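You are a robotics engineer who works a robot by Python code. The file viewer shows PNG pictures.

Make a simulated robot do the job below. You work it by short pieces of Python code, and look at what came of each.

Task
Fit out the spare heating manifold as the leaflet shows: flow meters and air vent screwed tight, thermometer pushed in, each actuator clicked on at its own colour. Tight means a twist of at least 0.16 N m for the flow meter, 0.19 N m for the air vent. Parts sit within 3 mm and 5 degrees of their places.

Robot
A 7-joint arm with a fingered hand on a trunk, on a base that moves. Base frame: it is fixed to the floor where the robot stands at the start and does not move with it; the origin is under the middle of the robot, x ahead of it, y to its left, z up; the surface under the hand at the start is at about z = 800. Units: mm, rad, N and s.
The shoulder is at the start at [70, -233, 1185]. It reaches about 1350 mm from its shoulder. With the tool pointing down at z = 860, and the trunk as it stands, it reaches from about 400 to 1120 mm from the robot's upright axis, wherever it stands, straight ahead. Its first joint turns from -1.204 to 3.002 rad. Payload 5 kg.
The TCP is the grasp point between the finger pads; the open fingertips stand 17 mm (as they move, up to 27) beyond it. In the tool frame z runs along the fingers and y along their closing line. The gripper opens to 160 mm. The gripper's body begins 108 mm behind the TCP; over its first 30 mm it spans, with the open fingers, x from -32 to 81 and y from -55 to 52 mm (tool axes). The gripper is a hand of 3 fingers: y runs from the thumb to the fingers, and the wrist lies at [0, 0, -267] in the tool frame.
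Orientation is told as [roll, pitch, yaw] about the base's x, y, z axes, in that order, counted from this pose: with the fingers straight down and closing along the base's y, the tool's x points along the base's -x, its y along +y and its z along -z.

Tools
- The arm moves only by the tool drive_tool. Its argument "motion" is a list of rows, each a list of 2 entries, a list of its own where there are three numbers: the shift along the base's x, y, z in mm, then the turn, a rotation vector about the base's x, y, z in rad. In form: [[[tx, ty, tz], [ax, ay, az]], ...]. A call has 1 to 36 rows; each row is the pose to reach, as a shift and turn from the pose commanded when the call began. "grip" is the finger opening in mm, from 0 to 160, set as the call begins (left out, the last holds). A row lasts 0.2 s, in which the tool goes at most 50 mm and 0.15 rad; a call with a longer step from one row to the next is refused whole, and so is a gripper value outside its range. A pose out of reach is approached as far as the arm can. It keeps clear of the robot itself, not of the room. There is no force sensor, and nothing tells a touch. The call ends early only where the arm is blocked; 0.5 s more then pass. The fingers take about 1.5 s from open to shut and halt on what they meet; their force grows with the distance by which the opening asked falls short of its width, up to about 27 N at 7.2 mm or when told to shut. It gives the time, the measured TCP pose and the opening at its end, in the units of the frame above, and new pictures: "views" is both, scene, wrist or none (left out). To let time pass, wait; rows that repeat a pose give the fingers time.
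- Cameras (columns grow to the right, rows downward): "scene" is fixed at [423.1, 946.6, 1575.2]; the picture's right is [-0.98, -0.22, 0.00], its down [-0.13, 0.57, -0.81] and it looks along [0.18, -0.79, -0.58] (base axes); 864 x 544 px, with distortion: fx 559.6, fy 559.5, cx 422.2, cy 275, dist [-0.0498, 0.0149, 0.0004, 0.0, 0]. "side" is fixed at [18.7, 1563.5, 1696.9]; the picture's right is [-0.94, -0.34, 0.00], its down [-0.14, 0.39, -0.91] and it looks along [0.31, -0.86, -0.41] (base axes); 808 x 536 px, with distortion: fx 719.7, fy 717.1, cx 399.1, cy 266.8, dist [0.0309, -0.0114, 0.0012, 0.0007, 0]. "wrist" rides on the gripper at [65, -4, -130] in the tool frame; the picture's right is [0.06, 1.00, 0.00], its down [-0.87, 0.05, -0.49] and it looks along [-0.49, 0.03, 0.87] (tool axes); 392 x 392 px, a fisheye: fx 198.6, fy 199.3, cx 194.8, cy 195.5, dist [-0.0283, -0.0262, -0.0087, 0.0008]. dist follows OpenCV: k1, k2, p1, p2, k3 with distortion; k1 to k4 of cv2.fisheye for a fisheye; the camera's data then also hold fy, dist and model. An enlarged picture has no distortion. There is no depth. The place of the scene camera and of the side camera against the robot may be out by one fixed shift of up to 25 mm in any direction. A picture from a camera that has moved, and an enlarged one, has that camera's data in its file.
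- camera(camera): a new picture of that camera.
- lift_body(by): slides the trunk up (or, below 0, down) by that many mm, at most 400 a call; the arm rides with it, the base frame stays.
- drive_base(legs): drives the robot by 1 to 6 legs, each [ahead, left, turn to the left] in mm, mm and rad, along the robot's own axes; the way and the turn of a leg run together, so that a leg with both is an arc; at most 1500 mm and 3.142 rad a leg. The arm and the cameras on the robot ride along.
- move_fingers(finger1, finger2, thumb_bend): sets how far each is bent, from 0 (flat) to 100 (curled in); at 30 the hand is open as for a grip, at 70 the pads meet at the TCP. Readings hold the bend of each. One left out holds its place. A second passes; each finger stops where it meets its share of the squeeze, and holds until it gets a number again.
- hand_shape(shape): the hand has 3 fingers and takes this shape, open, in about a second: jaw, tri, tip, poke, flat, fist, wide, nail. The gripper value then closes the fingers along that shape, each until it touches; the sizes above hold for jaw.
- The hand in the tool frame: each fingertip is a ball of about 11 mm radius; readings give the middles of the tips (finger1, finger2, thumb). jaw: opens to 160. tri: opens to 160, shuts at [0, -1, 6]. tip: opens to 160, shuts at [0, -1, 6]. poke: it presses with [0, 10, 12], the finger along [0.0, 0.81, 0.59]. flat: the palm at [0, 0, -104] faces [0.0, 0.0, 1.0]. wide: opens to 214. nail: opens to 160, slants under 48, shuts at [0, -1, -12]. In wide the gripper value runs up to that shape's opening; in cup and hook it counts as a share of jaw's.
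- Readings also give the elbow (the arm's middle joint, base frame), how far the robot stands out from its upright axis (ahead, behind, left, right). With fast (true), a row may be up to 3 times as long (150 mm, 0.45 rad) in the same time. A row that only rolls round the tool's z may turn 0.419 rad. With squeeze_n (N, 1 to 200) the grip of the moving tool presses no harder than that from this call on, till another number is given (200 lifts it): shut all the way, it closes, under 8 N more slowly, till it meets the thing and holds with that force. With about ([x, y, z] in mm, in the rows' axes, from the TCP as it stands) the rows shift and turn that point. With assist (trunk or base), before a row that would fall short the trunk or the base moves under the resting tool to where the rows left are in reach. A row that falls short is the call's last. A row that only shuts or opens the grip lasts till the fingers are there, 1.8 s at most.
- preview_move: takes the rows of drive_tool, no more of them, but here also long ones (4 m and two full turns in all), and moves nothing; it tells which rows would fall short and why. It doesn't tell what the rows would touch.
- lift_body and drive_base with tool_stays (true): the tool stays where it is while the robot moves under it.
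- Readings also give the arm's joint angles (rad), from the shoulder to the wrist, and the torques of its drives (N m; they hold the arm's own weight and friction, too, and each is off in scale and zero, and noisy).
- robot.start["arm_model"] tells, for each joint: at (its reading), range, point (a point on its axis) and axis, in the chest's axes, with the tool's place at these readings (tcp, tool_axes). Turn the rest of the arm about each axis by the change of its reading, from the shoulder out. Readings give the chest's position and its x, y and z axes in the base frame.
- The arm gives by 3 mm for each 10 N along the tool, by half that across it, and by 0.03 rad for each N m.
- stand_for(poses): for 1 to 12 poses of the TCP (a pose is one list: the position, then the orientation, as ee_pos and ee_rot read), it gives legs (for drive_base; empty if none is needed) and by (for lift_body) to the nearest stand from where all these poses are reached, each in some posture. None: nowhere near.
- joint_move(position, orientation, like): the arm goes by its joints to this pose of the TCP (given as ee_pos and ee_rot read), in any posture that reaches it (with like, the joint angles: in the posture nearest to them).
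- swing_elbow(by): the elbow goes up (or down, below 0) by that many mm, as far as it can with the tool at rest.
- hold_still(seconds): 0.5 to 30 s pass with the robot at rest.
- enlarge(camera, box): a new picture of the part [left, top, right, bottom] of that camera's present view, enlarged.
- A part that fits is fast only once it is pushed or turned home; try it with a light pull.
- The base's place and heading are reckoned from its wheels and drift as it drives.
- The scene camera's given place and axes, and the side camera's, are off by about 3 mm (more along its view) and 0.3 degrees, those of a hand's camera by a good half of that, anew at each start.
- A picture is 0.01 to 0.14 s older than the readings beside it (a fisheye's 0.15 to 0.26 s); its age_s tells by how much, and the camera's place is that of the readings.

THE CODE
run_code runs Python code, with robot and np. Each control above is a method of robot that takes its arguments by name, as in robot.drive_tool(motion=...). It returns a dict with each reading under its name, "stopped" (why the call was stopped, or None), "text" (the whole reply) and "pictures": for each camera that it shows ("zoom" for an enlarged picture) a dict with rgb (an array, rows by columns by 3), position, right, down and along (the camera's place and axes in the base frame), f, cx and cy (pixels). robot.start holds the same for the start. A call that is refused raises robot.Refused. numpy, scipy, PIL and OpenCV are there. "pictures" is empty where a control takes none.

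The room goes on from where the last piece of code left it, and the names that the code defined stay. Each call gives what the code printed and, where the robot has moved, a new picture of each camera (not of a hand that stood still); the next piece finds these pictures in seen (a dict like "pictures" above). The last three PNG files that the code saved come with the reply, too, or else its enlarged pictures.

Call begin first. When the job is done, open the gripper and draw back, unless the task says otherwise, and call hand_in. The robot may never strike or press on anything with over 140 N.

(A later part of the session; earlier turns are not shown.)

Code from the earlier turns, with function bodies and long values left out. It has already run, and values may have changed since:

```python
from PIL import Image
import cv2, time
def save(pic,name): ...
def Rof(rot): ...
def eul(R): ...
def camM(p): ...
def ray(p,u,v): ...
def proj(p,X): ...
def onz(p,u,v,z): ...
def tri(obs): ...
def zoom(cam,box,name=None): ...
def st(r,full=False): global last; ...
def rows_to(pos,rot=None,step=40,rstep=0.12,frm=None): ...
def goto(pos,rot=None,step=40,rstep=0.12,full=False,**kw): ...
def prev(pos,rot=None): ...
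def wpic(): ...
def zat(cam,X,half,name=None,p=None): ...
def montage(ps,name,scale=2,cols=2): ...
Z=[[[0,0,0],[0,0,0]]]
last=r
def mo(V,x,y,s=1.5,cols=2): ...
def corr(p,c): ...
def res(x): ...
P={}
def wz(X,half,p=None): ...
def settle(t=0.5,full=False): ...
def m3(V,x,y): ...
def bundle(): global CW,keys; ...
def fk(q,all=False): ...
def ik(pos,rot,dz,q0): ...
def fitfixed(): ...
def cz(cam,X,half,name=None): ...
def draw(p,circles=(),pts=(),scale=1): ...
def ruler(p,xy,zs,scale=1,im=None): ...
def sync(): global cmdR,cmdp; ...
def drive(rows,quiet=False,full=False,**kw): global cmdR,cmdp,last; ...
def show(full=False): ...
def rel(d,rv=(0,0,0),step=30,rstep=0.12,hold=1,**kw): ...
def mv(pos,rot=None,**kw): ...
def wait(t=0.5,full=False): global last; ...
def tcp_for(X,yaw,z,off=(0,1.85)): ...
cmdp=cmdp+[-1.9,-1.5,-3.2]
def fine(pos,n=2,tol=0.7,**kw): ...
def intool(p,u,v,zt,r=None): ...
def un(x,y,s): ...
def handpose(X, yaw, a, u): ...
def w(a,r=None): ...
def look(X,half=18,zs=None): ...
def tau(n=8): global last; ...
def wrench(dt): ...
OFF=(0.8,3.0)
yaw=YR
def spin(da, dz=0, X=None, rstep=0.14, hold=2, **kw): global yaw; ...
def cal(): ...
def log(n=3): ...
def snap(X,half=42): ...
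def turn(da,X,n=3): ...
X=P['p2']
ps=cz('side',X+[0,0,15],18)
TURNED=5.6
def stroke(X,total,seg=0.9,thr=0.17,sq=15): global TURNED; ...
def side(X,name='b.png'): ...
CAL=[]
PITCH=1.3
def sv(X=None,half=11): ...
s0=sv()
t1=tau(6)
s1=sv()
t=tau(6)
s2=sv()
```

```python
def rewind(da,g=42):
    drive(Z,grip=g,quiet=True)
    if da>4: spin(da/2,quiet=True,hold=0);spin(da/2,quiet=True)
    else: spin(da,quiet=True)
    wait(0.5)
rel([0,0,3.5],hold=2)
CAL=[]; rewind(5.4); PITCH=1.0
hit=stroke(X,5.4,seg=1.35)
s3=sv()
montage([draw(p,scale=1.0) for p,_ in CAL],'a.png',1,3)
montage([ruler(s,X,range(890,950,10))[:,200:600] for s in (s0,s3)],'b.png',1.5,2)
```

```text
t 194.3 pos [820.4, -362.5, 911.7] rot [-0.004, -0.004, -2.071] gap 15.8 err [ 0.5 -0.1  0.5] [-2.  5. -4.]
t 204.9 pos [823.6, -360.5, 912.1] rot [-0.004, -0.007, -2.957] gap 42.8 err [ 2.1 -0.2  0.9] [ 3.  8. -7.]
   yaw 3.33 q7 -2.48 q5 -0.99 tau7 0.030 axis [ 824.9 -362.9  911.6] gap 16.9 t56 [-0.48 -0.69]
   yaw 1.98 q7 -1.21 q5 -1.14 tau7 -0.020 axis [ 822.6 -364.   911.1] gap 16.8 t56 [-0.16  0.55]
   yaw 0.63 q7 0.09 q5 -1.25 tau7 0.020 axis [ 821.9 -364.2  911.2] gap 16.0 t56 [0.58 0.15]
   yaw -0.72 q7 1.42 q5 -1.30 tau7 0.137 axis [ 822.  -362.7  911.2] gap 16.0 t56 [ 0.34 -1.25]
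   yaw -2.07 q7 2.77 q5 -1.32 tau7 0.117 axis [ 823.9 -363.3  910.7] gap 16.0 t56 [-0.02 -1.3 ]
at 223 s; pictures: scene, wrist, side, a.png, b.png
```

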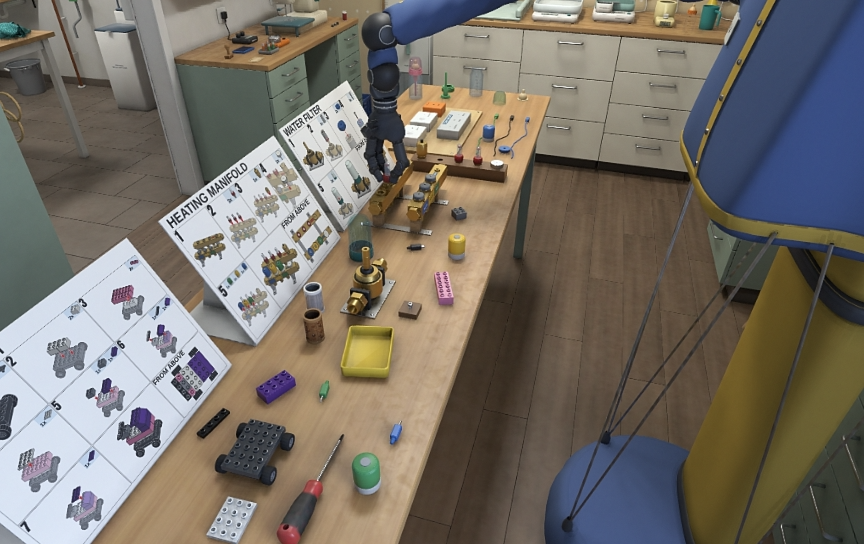

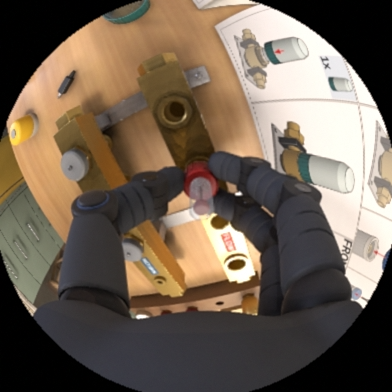

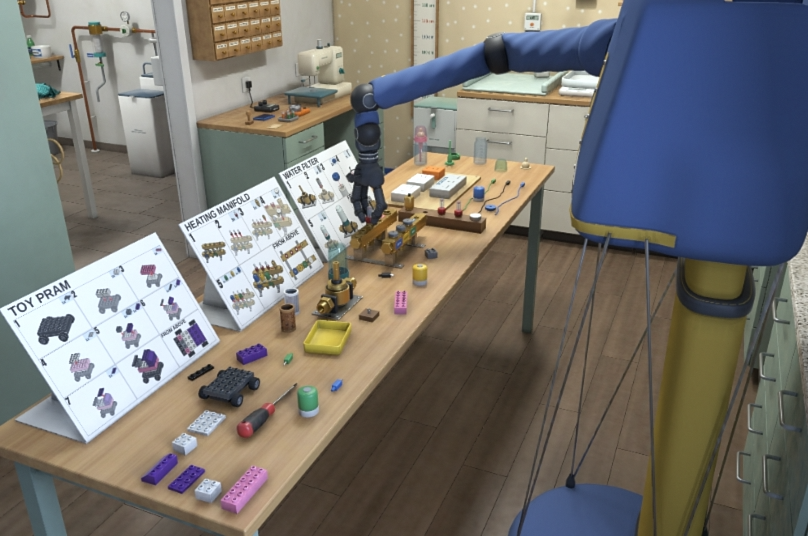

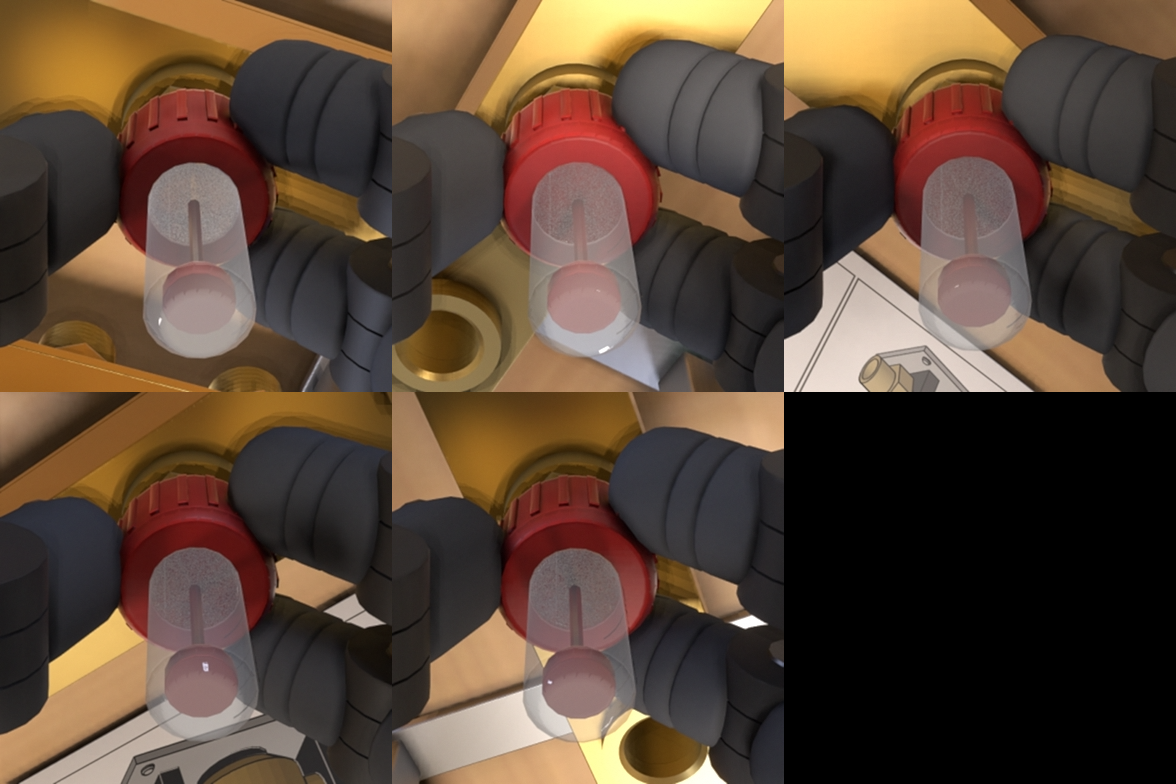

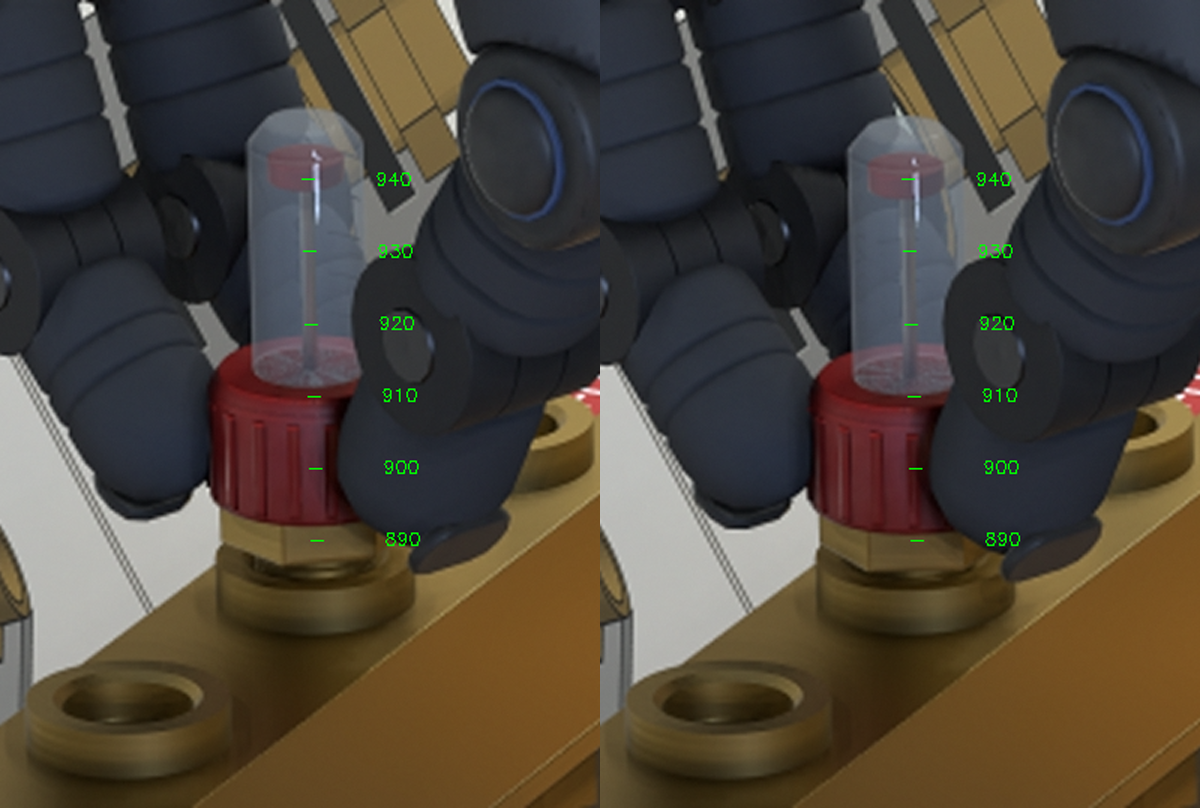

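```python
CAL=[]
def snap(X,half=33): CAL.append((cz('wrist',[X[0],X[1],last['ee_pos'][2]+8],half),last))
snap(X)
drive(Z,grip=42,quiet=True); t=tau(8); print('free',t)
for i in range(5):
    spin(0.8,quiet=True); wait(0.5); snap(X)
montage([draw(p,scale=1.2) for p,_ in CAL],'a.png',1,3)
print(yaw)
```

```text
free [45.06  1.49 17.38  2.71 -0.24 -0.34  0.01]
t 230.4 pos [821.3, -364.1, 910.5] rot [-0.005, 0.0, -1.269] gap 42.8 err [1.  0.7 0.1] [-1.  5. -2.]
t 232.6 pos [821.8, -363.8, 912.2] rot [0.0, 0.004, -0.469] gap 42.8 err [-0.5  2.3  1.8] [ 2.  4. -2.]
t 234.8 pos [824.8, -365.7, 912.3] rot [0.003, -0.002, 0.331] gap 42.8 err [ 0.2 -0.   1.9] [ 3. -1. -2.]
t 237.0 pos [828.2, -364.2, 910.9] rot [0.0, -0.006, 1.131] gap 42.8 err [ 2.2 -0.6  0.5] [ 5. -3. -2.]
t 239.2 pos [825.5, -360.9, 910.5] rot [-0.005, -0.002, 1.929] gap 42.8 err [0.1 0.4 0.1] [ 4. -4. -4.]
1.933000000000001
at 239 s; pictures: scene, wrist, side, a.png
```

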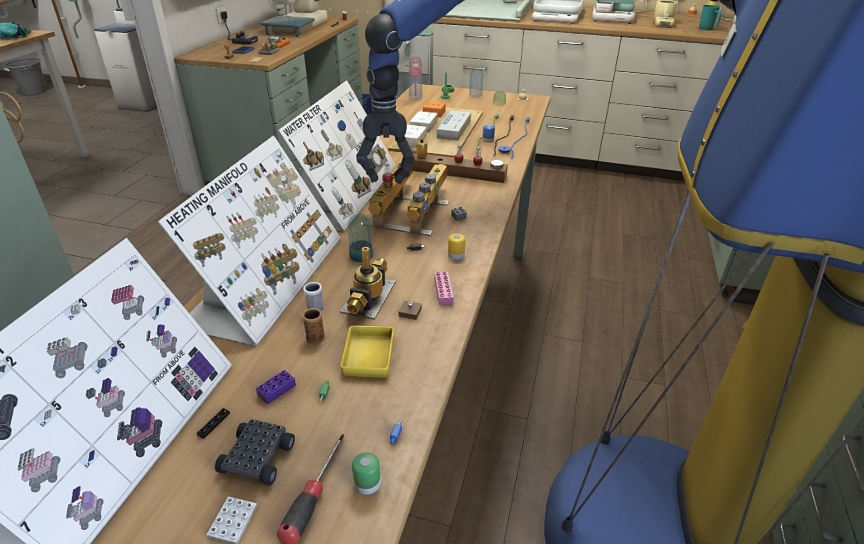

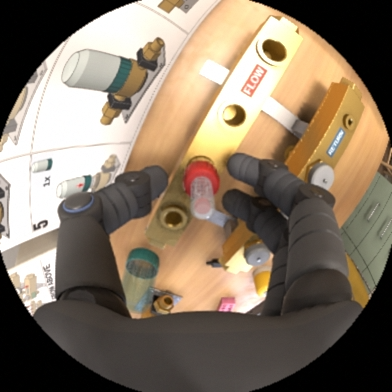

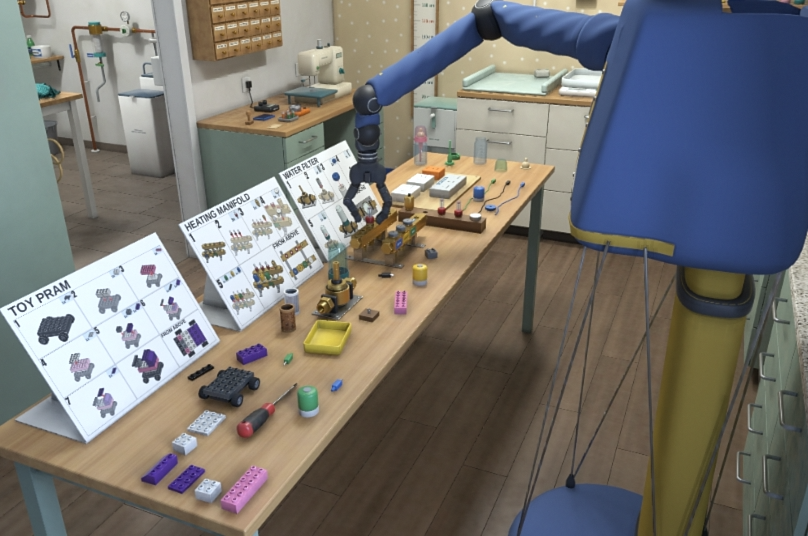

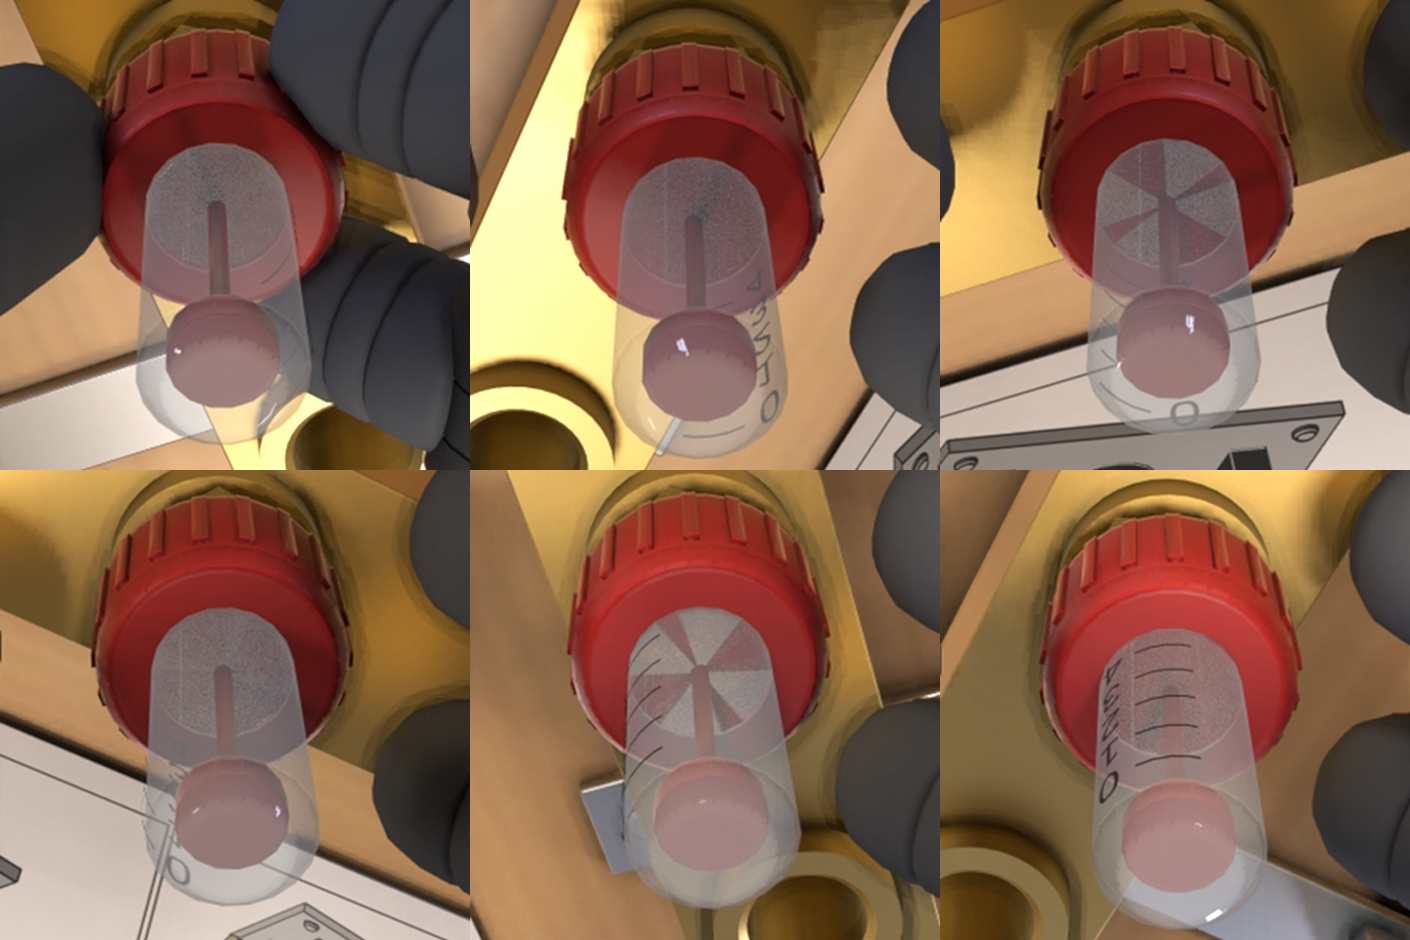

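```python
spin(0.55,quiet=True); wait(0.5)
CAL=[]
hit=stroke(X,3.5,seg=0.5,thr=0.22,sq=18)
montage([draw(p,scale=1.0) for p,_ in CAL],'a.png',1,4)
```

```text
t 241.1 pos [823.6, -360.4, 911.2] rot [-0.002, -0.001, 2.479] gap 42.8 err [-0.5 -0.2  0.8] [ 2. -0. -4.]
   yaw 2.48 q7 -1.64 q5 -1.04 tau7 0.000 axis [ 822.4 -363.   911. ] gap 16.9 t56 [-0.22 -0.61]
   yaw 1.98 q7 -1.18 q5 -1.10 tau7 0.030 axis [ 822.6 -361.9  910.6] gap 17.0 t56 [-0.76 -0.34]
   yaw 1.48 q7 -0.70 q5 -1.15 tau7 0.067 axis [ 823.1 -361.2  909.7] gap 16.5 t56 [-0.44 -0.14]
   yaw 0.98 q7 -0.22 q5 -1.20 tau7 0.057 axis [ 821.5 -362.2  909.6] gap 17.1 t56 [-0.39 -0.24]
   yaw 0.48 q7 0.27 q5 -1.23 tau7 0.013 axis [ 823.5 -363.7  909.2] gap 17.2 t56 [-0.37 -0.56]
   yaw -0.02 q7 0.75 q5 -1.28 tau7 0.007 axis [ 822.5 -363.2  910.2] gap 17.2 t56 [-0.09 -0.46]
   yaw -0.52 q7 1.26 q5 -1.29 tau7 -0.037 axis [ 824.  -362.6  910.7] gap 16.5 t56 [-0.02 -0.09]
   yaw -1.02 q7 1.78 q5 -1.24 tau7 0.037 axis [ 823.4 -363.1  908.9] gap 16.3 t56 [0.05 0.1 ]
at 264 s; pictures: scene, wrist, side, a.png
```

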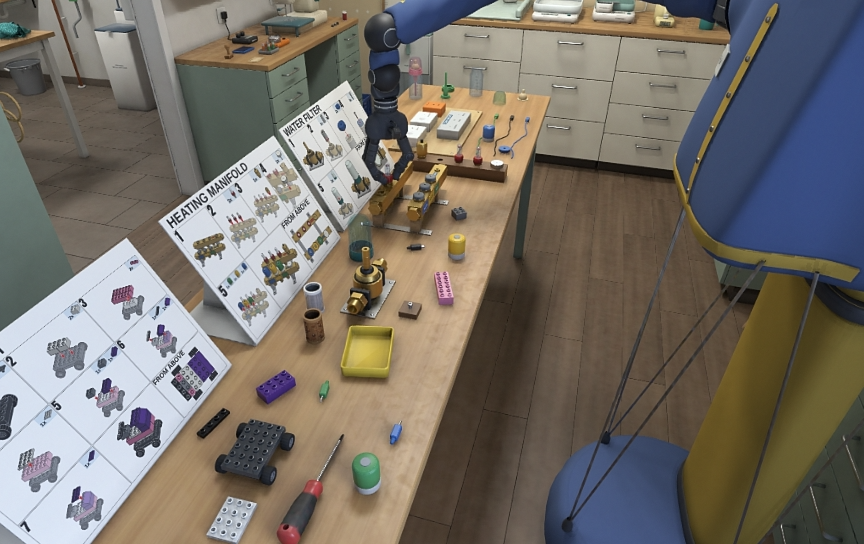

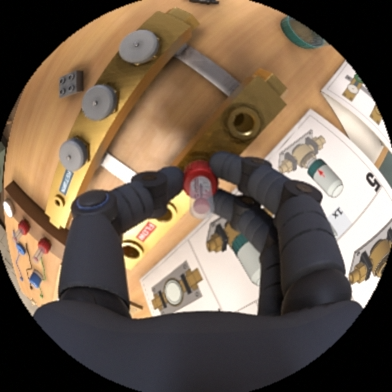

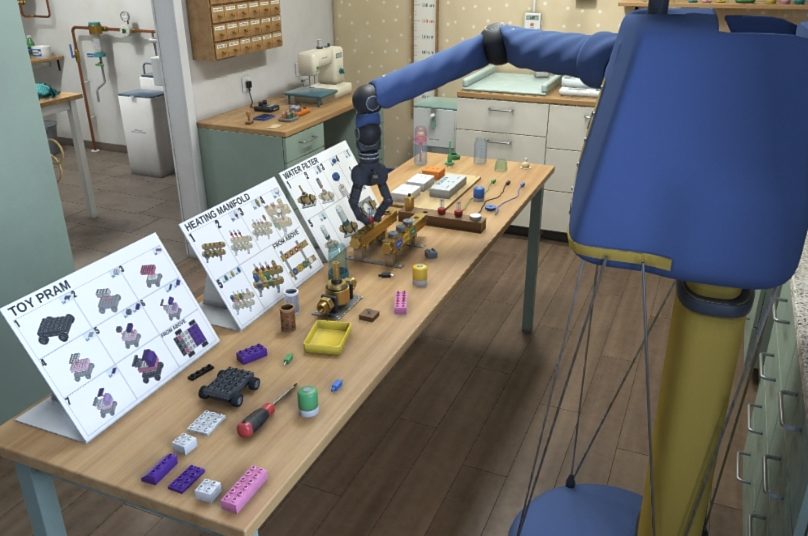

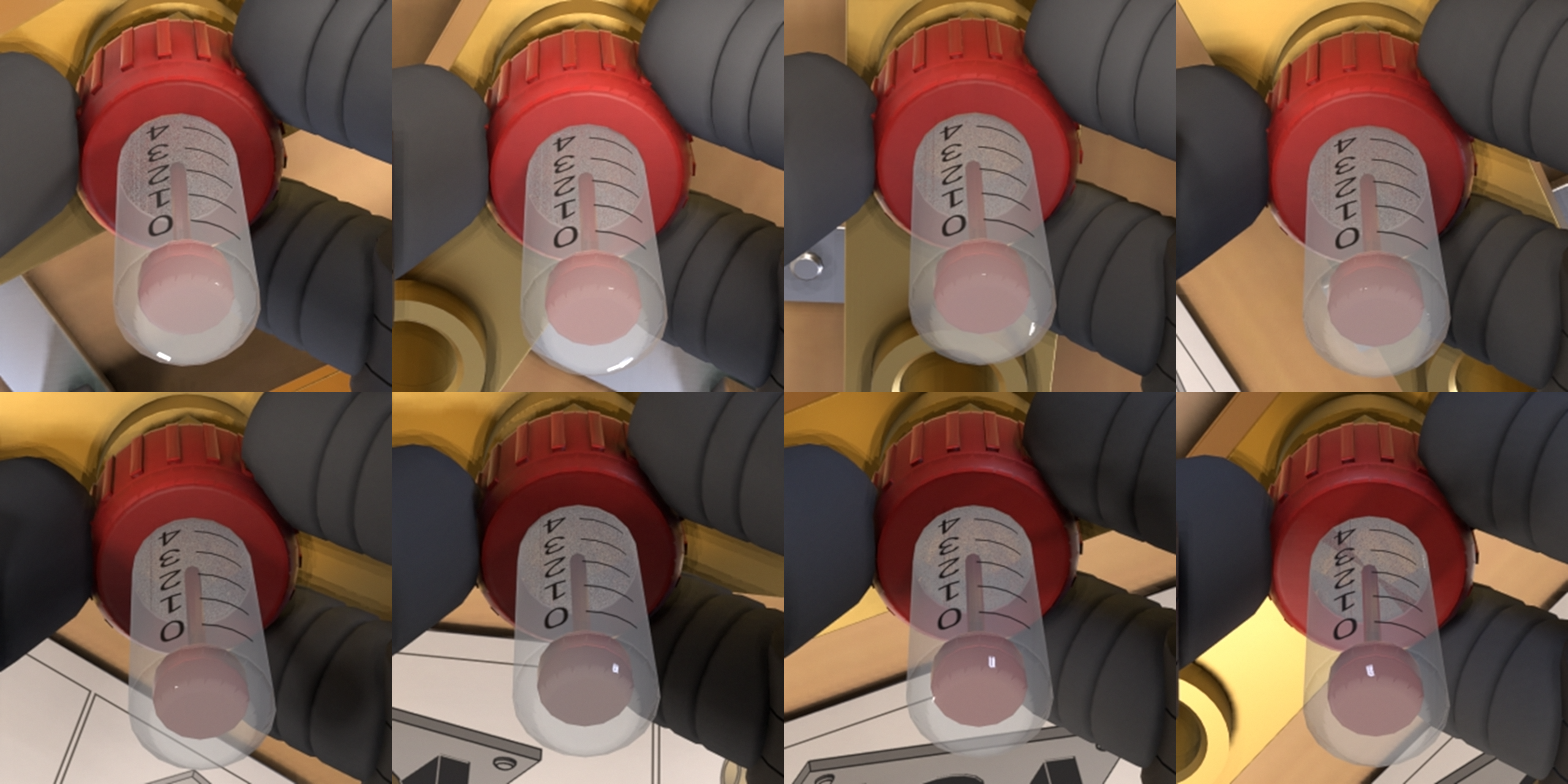

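```python
CAL=[]
turn(-0.525,X);turn(-0.525,X);TURNED+=1.05
s4=sv()
montage([ruler(s,X,range(890,950,10))[:,200:600] for s in (s0,s3,s4)],'b.png',1.3,3)
montage([draw(p,scale=1.0) for p,_ in CAL],'a.png',1,2); print(TURNED,cmdp)
```

```text
yaw -1.54 q7 2.32 q5 -1.24 tau7 0.063 axis [ 822.9 -363.2  910.9] gap 16.1 t56 [ 0.02 -0.44]
   yaw -2.07 q7 2.84 q5 -1.28 tau7 0.127 axis [ 822.4 -363.6  908.8] gap 16.5 t56 [ 0.67 -0.61]
20.950000000000003 [ 819.88 -362.38  909.66]
at 270 s; pictures: scene, wrist, side, b.png, a.png
```

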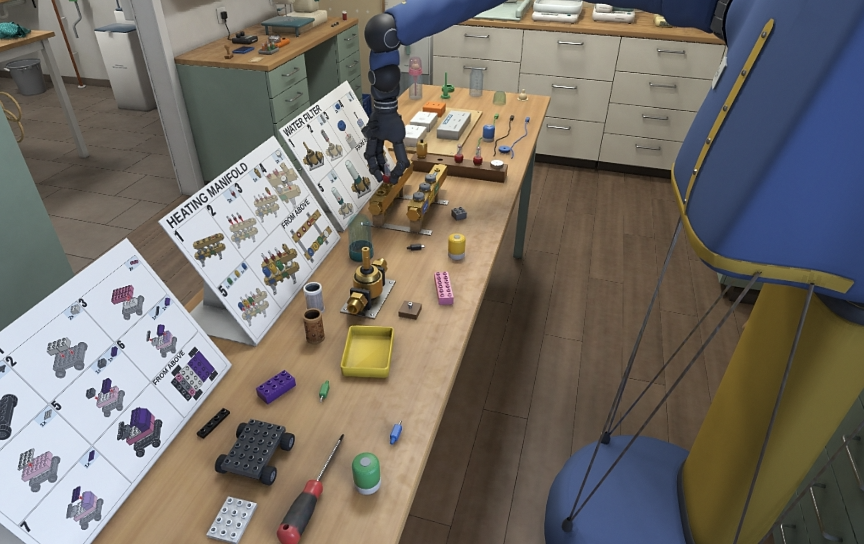

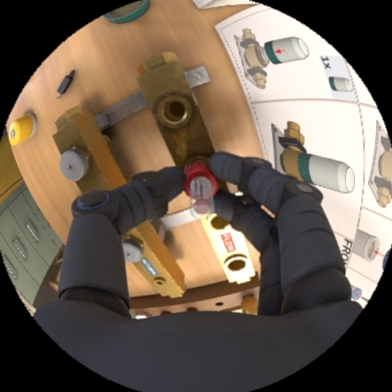

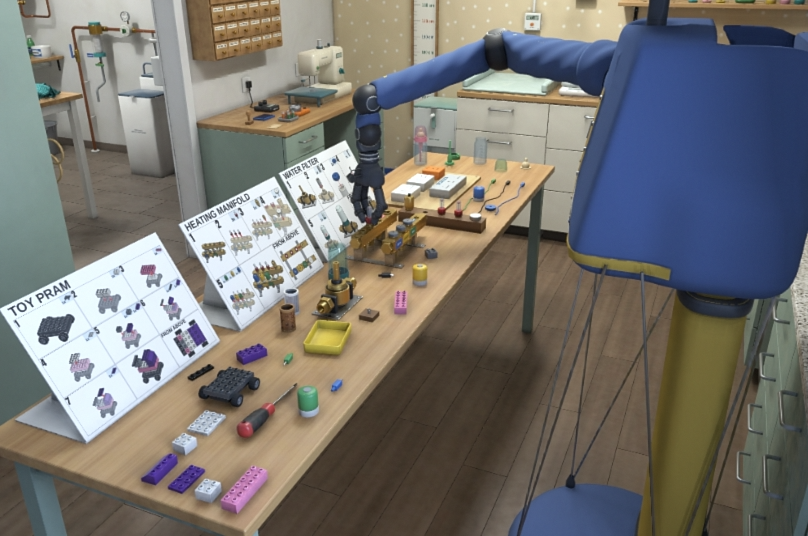

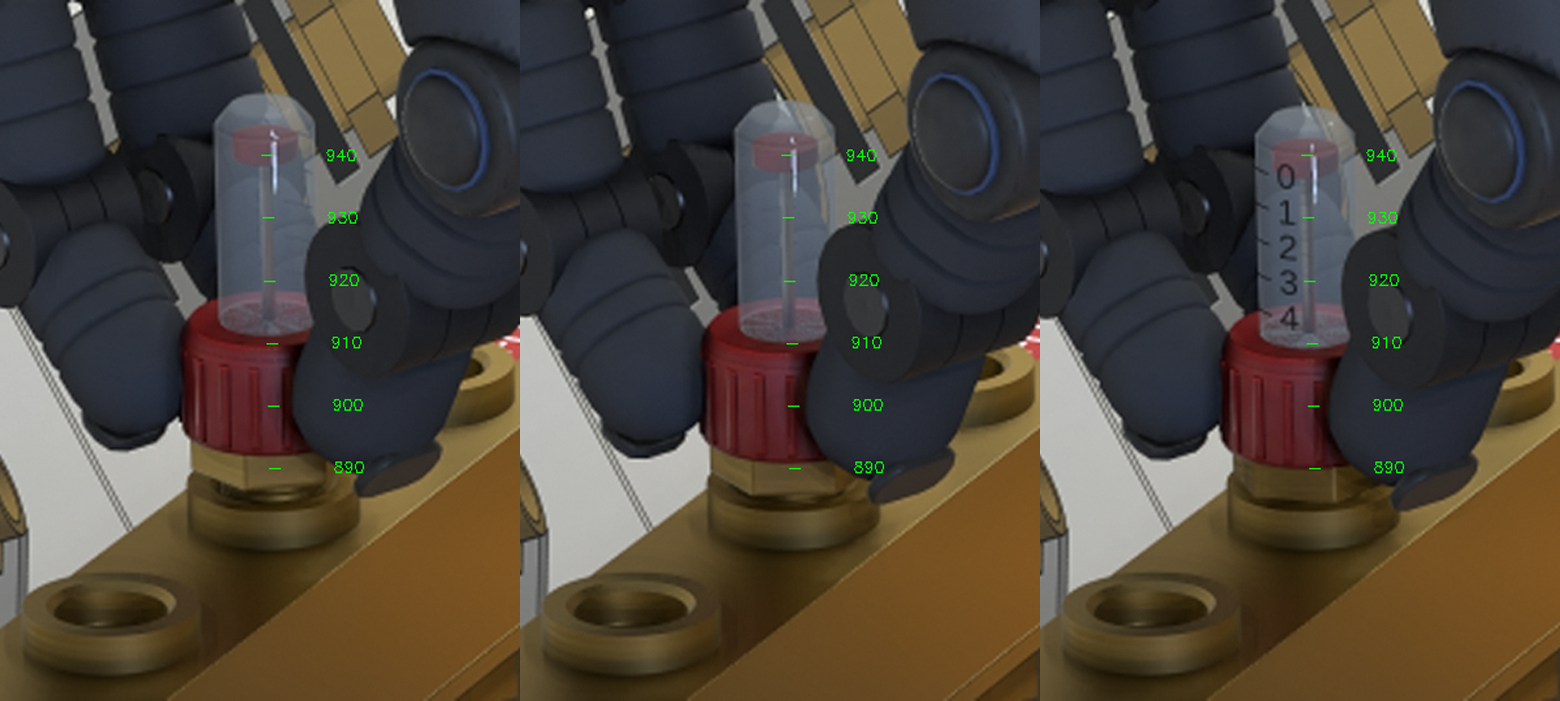

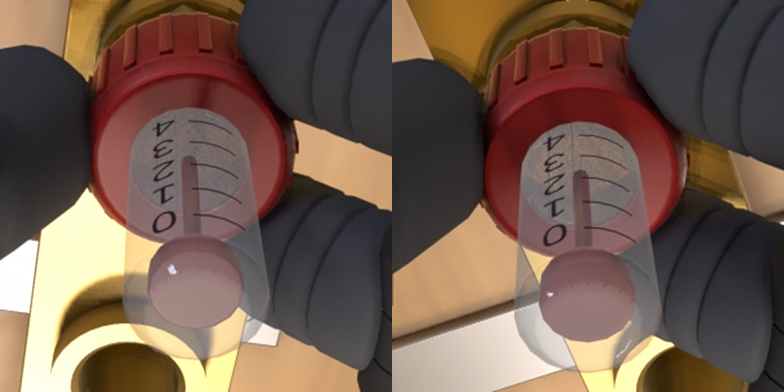

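```python
CAL=[]; rewind(5.6); rel([0,0,0.5],quiet=True); PITCH=1.0
hit=stroke(X,5.6,seg=0.8,thr=0.2,sq=18)
s5=sv()
montage([draw(p,scale=1.0) for p,_ in CAL],'a.png',1,4)
montage([ruler(s,X,range(890,950,10))[:,200:600] for s in (s4,s5)],'b.png',1.5,2)
print(TURNED)
```

```text
t 280.4 pos [821.7, -360.7, 911.3] rot [-0.003, -0.003, -2.752] gap 41.9 err [ 0.7 -0.1  1.6] [ 2.  4. -2.]
   yaw 3.53 q7 -2.66 q5 -1.04 tau7 0.010 axis [ 823.1 -364.   911.4] gap 16.0 t56 [ 0.34 -0.86]
   yaw 2.73 q7 -1.90 q5 -1.13 tau7 0.057 axis [ 822.9 -363.9  910.5] gap 15.7 t56 [ 0.66 -1.02]
   yaw 1.93 q7 -1.13 q5 -1.20 tau7 0.003 axis [ 823.6 -363.6  911. ] gap 15.6 t56 [ 0.6  -0.89]
   yaw 1.13 q7 -0.36 q5 -1.26 tau7 0.040 axis [ 822.  -362.7  909.3] gap 15.5 t56 [-0.39 -0.47]
   yaw 0.33 q7 0.44 q5 -1.26 tau7 0.033 axis [ 823.1 -362.6  910.6] gap 15.6 t56 [-0.58 -0.82]
   yaw -0.47 q7 1.23 q5 -1.24 tau7 0.067 axis [ 823.3 -363.3  909.8] gap 16.1 t56 [-0.02  0.16]
   yaw -1.27 q7 2.03 q5 -1.26 tau7 0.270 axis [ 822.1 -360.5  908.6] gap 16.2 t56 [-1.3  -1.71]
   yaw -1.27 q7 2.03 q5 -1.26 tau7 0.265 axis [ 822.1 -360.5  908.6] gap 16.2 t56 [-1.37 -1.72]
torque rose at 25.750000000000007
25.750000000000007
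at 306 s; pictures: scene, wrist, side, a.png, b.png
```

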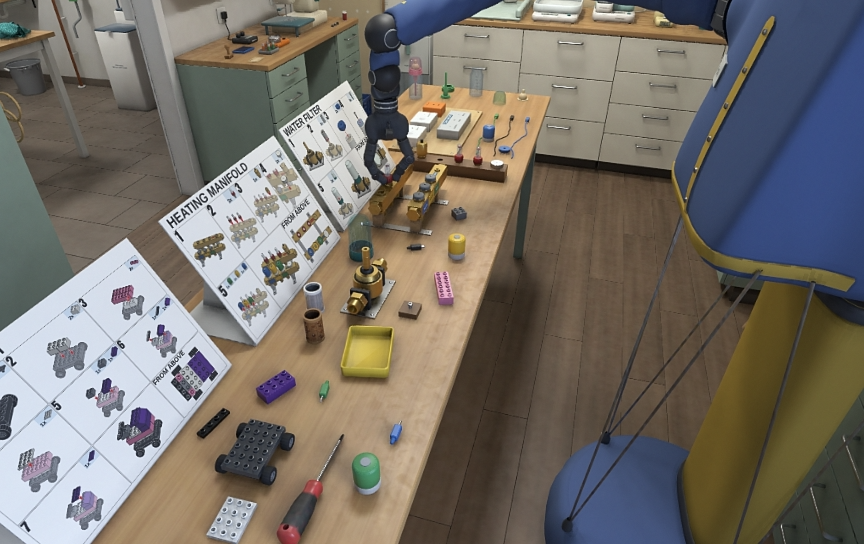

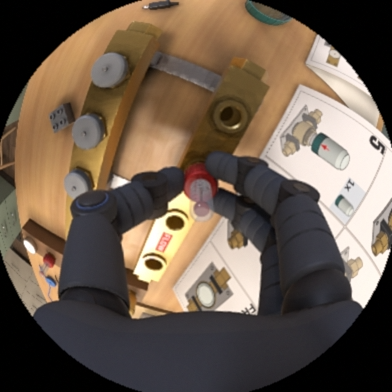

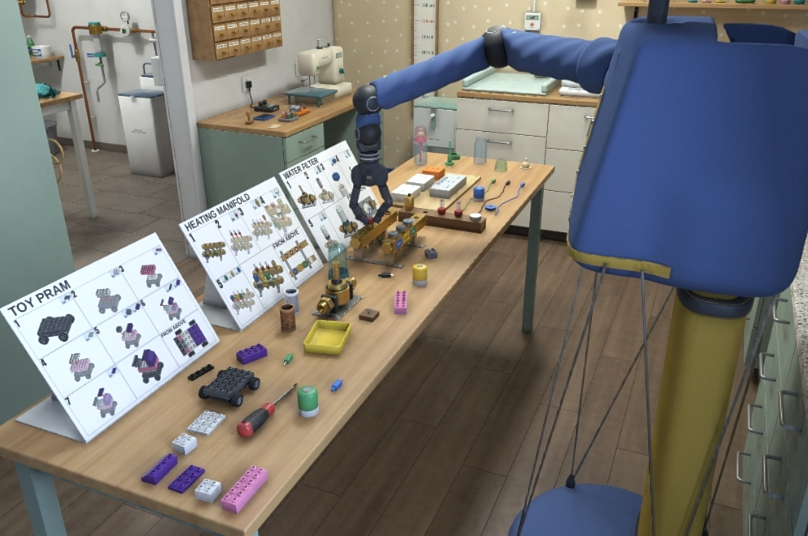

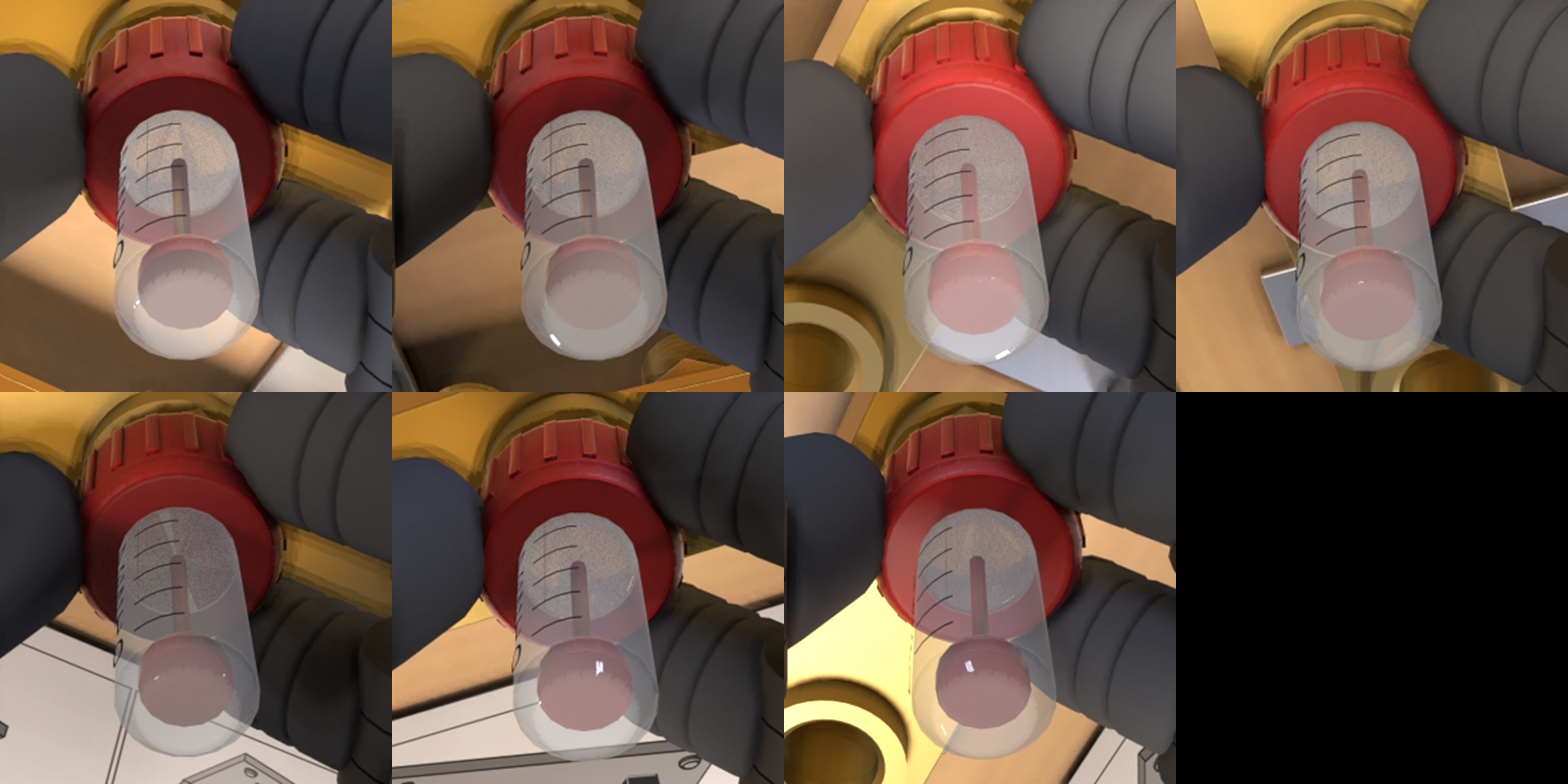

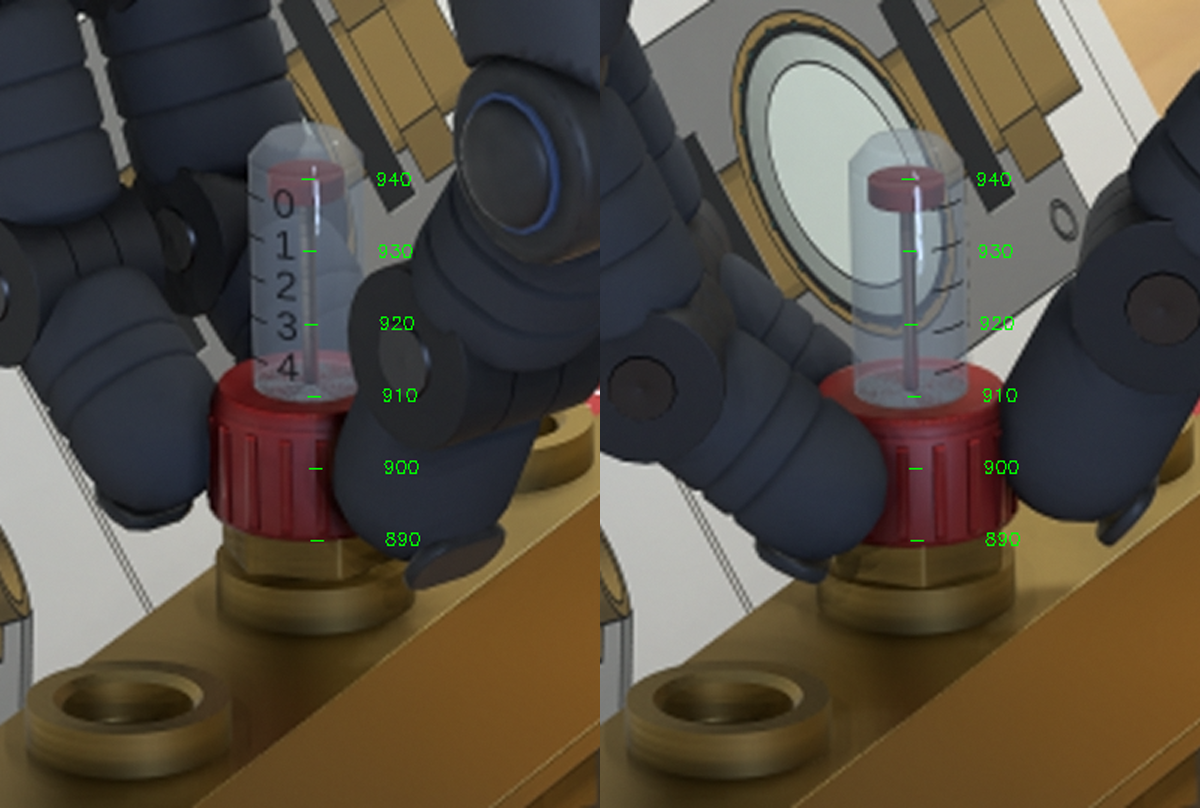

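```python
CAL=[]
drive(Z,grip=36,quiet=True); tf=tau(10); print('free',tf)
drive(Z,grip=0,squeeze_n=27,quiet=True); log(4); snap(X)
for i in range(6):
    spin(-0.05,quiet=True); t=log(6); snap(X)
    if t[6]-tf[6]>0.31: break
montage([draw(p,scale=1.0) for p,_ in CAL],'a.png',1,4)
```

```text
free [44.99 -2.03 17.51 -0.45 -0.17 -0.34  0.06]
   yaw -1.27 q7 2.04 q5 -1.26 tau7 -0.050 axis [ 822.9 -362.5  909. ] gap 19.1 t56 [ 0.21 -0.37]
   yaw -1.32 q7 2.09 q5 -1.26 tau7 0.058 axis [ 822.7 -362.6  909.2] gap 18.6 t56 [-0.05  0.41]
   yaw -1.37 q7 2.13 q5 -1.27 tau7 0.273 axis [ 823.1 -362.7  909.2] gap 18.4 t56 [ 0.5  -1.07]
   yaw -1.42 q7 2.19 q5 -1.25 tau7 0.212 axis [ 822.8 -362.3  909.3] gap 18.4 t56 [-0.01  0.09]
   yaw -1.47 q7 2.23 q5 -1.25 tau7 0.395 axis [ 822.8 -362.5  910.2] gap 18.4 t56 [-0.75 -0.74]
at 331 s; pictures: scene, wrist, side, a.png
```

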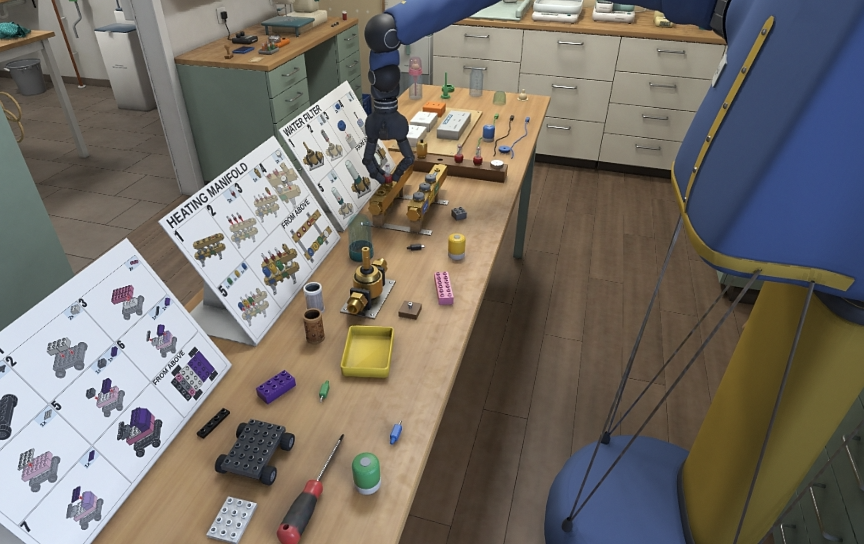

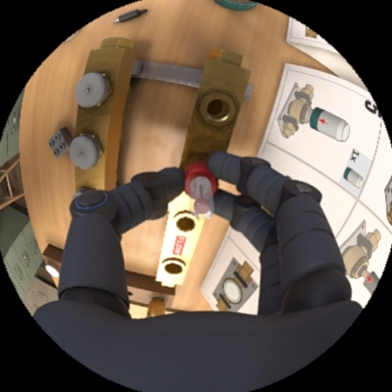

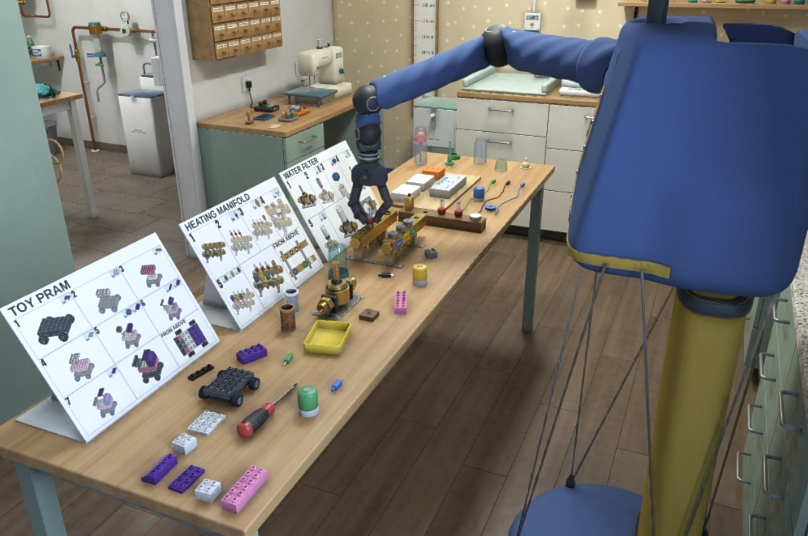

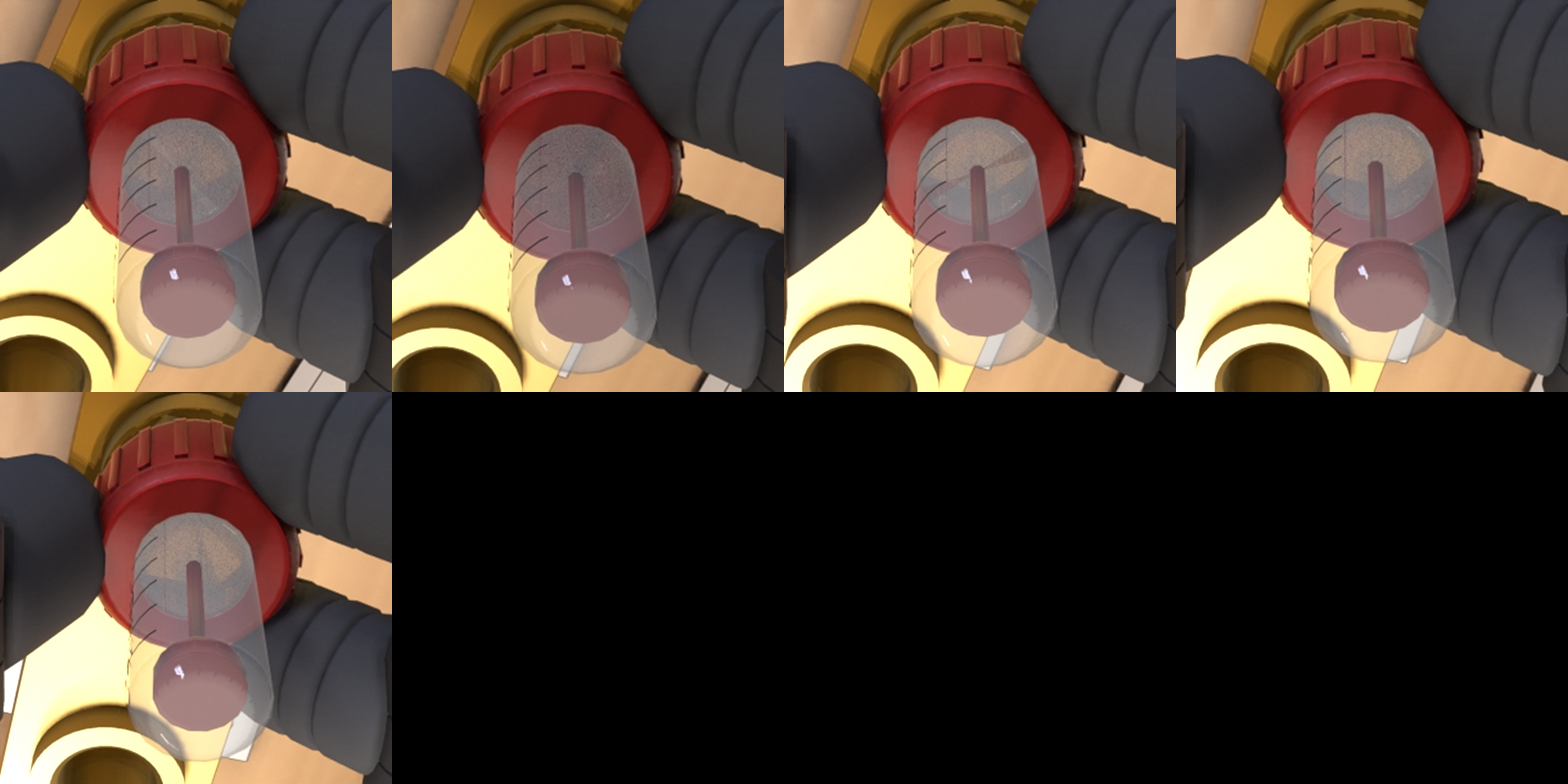

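```python
spin(0.1,quiet=True)
def prof(name):
    p=cz('scene',X+[0,0,45],24); im=draw(p,scale=1.6)
    d=-Rof(last['ee_rot'])[:,1]; d[2]=0; d/=np.linalg.norm(d)
    for z in range(890,971,10):
        for s in range(-70,71,10):
            u,v=(proj(p,np.r_[X[:2],z]+d*s)+0.5)*1.6-0.5
            cv2.circle(im,(int(u),int(v)),3 if s in(0,50,-50) else 1,(0,255,0),-1)
    Image.fromarray(im).save(name)
wait(0.5,True); prof('a.png')
drive(Z,grip=28); wait(0.5,True); prof('b.png'); snap(X,60); Image.fromarray(draw(CAL[-1][0],scale=2)).save('c.png')
```

```text
t 332.0 pos [819.9, -363.9, 910.2] rot [-0.006, -0.002, -1.375] gap 18.4 err [-0.2  0.6  0.8] [-3.  5. -8.]
   q [1.637, 0.782, -1.943, 1.559, -1.251, 0.045, 2.15] tau [50.08, -2.49, 19.85, -1.95, -0.66, -0.64, 0.17] 
   tips [[15.9, 17.5, 5.4], [-14.8, 17.5, 4.7], [-0.1, -19.4, 4.0]]
t 333.9 pos [820.3, -363.9, 911.0] rot [-0.005, -0.001, -1.371] gap 28.4 err [0.2 0.6 1.6] [-2.  5. -4.]
t 334.4 pos [820.4, -363.9, 911.1] rot [-0.005, -0.001, -1.371] gap 28.3 err [0.3 0.6 1.7] [-2.  5. -4.]
   q [1.639, 0.78, -1.943, 1.557, -1.253, 0.047, 2.149] tau [45.5, -1.87, 17.19, -1.02, -0.16, -0.4, -0.1] 
   tips [[15.2, 23.6, 6.3], [-15.2, 23.8, 6.9], [0.4, -26.6, 5.1]]
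at 334 s; pictures: scene, wrist, side, a.png, b.png, c.png
```

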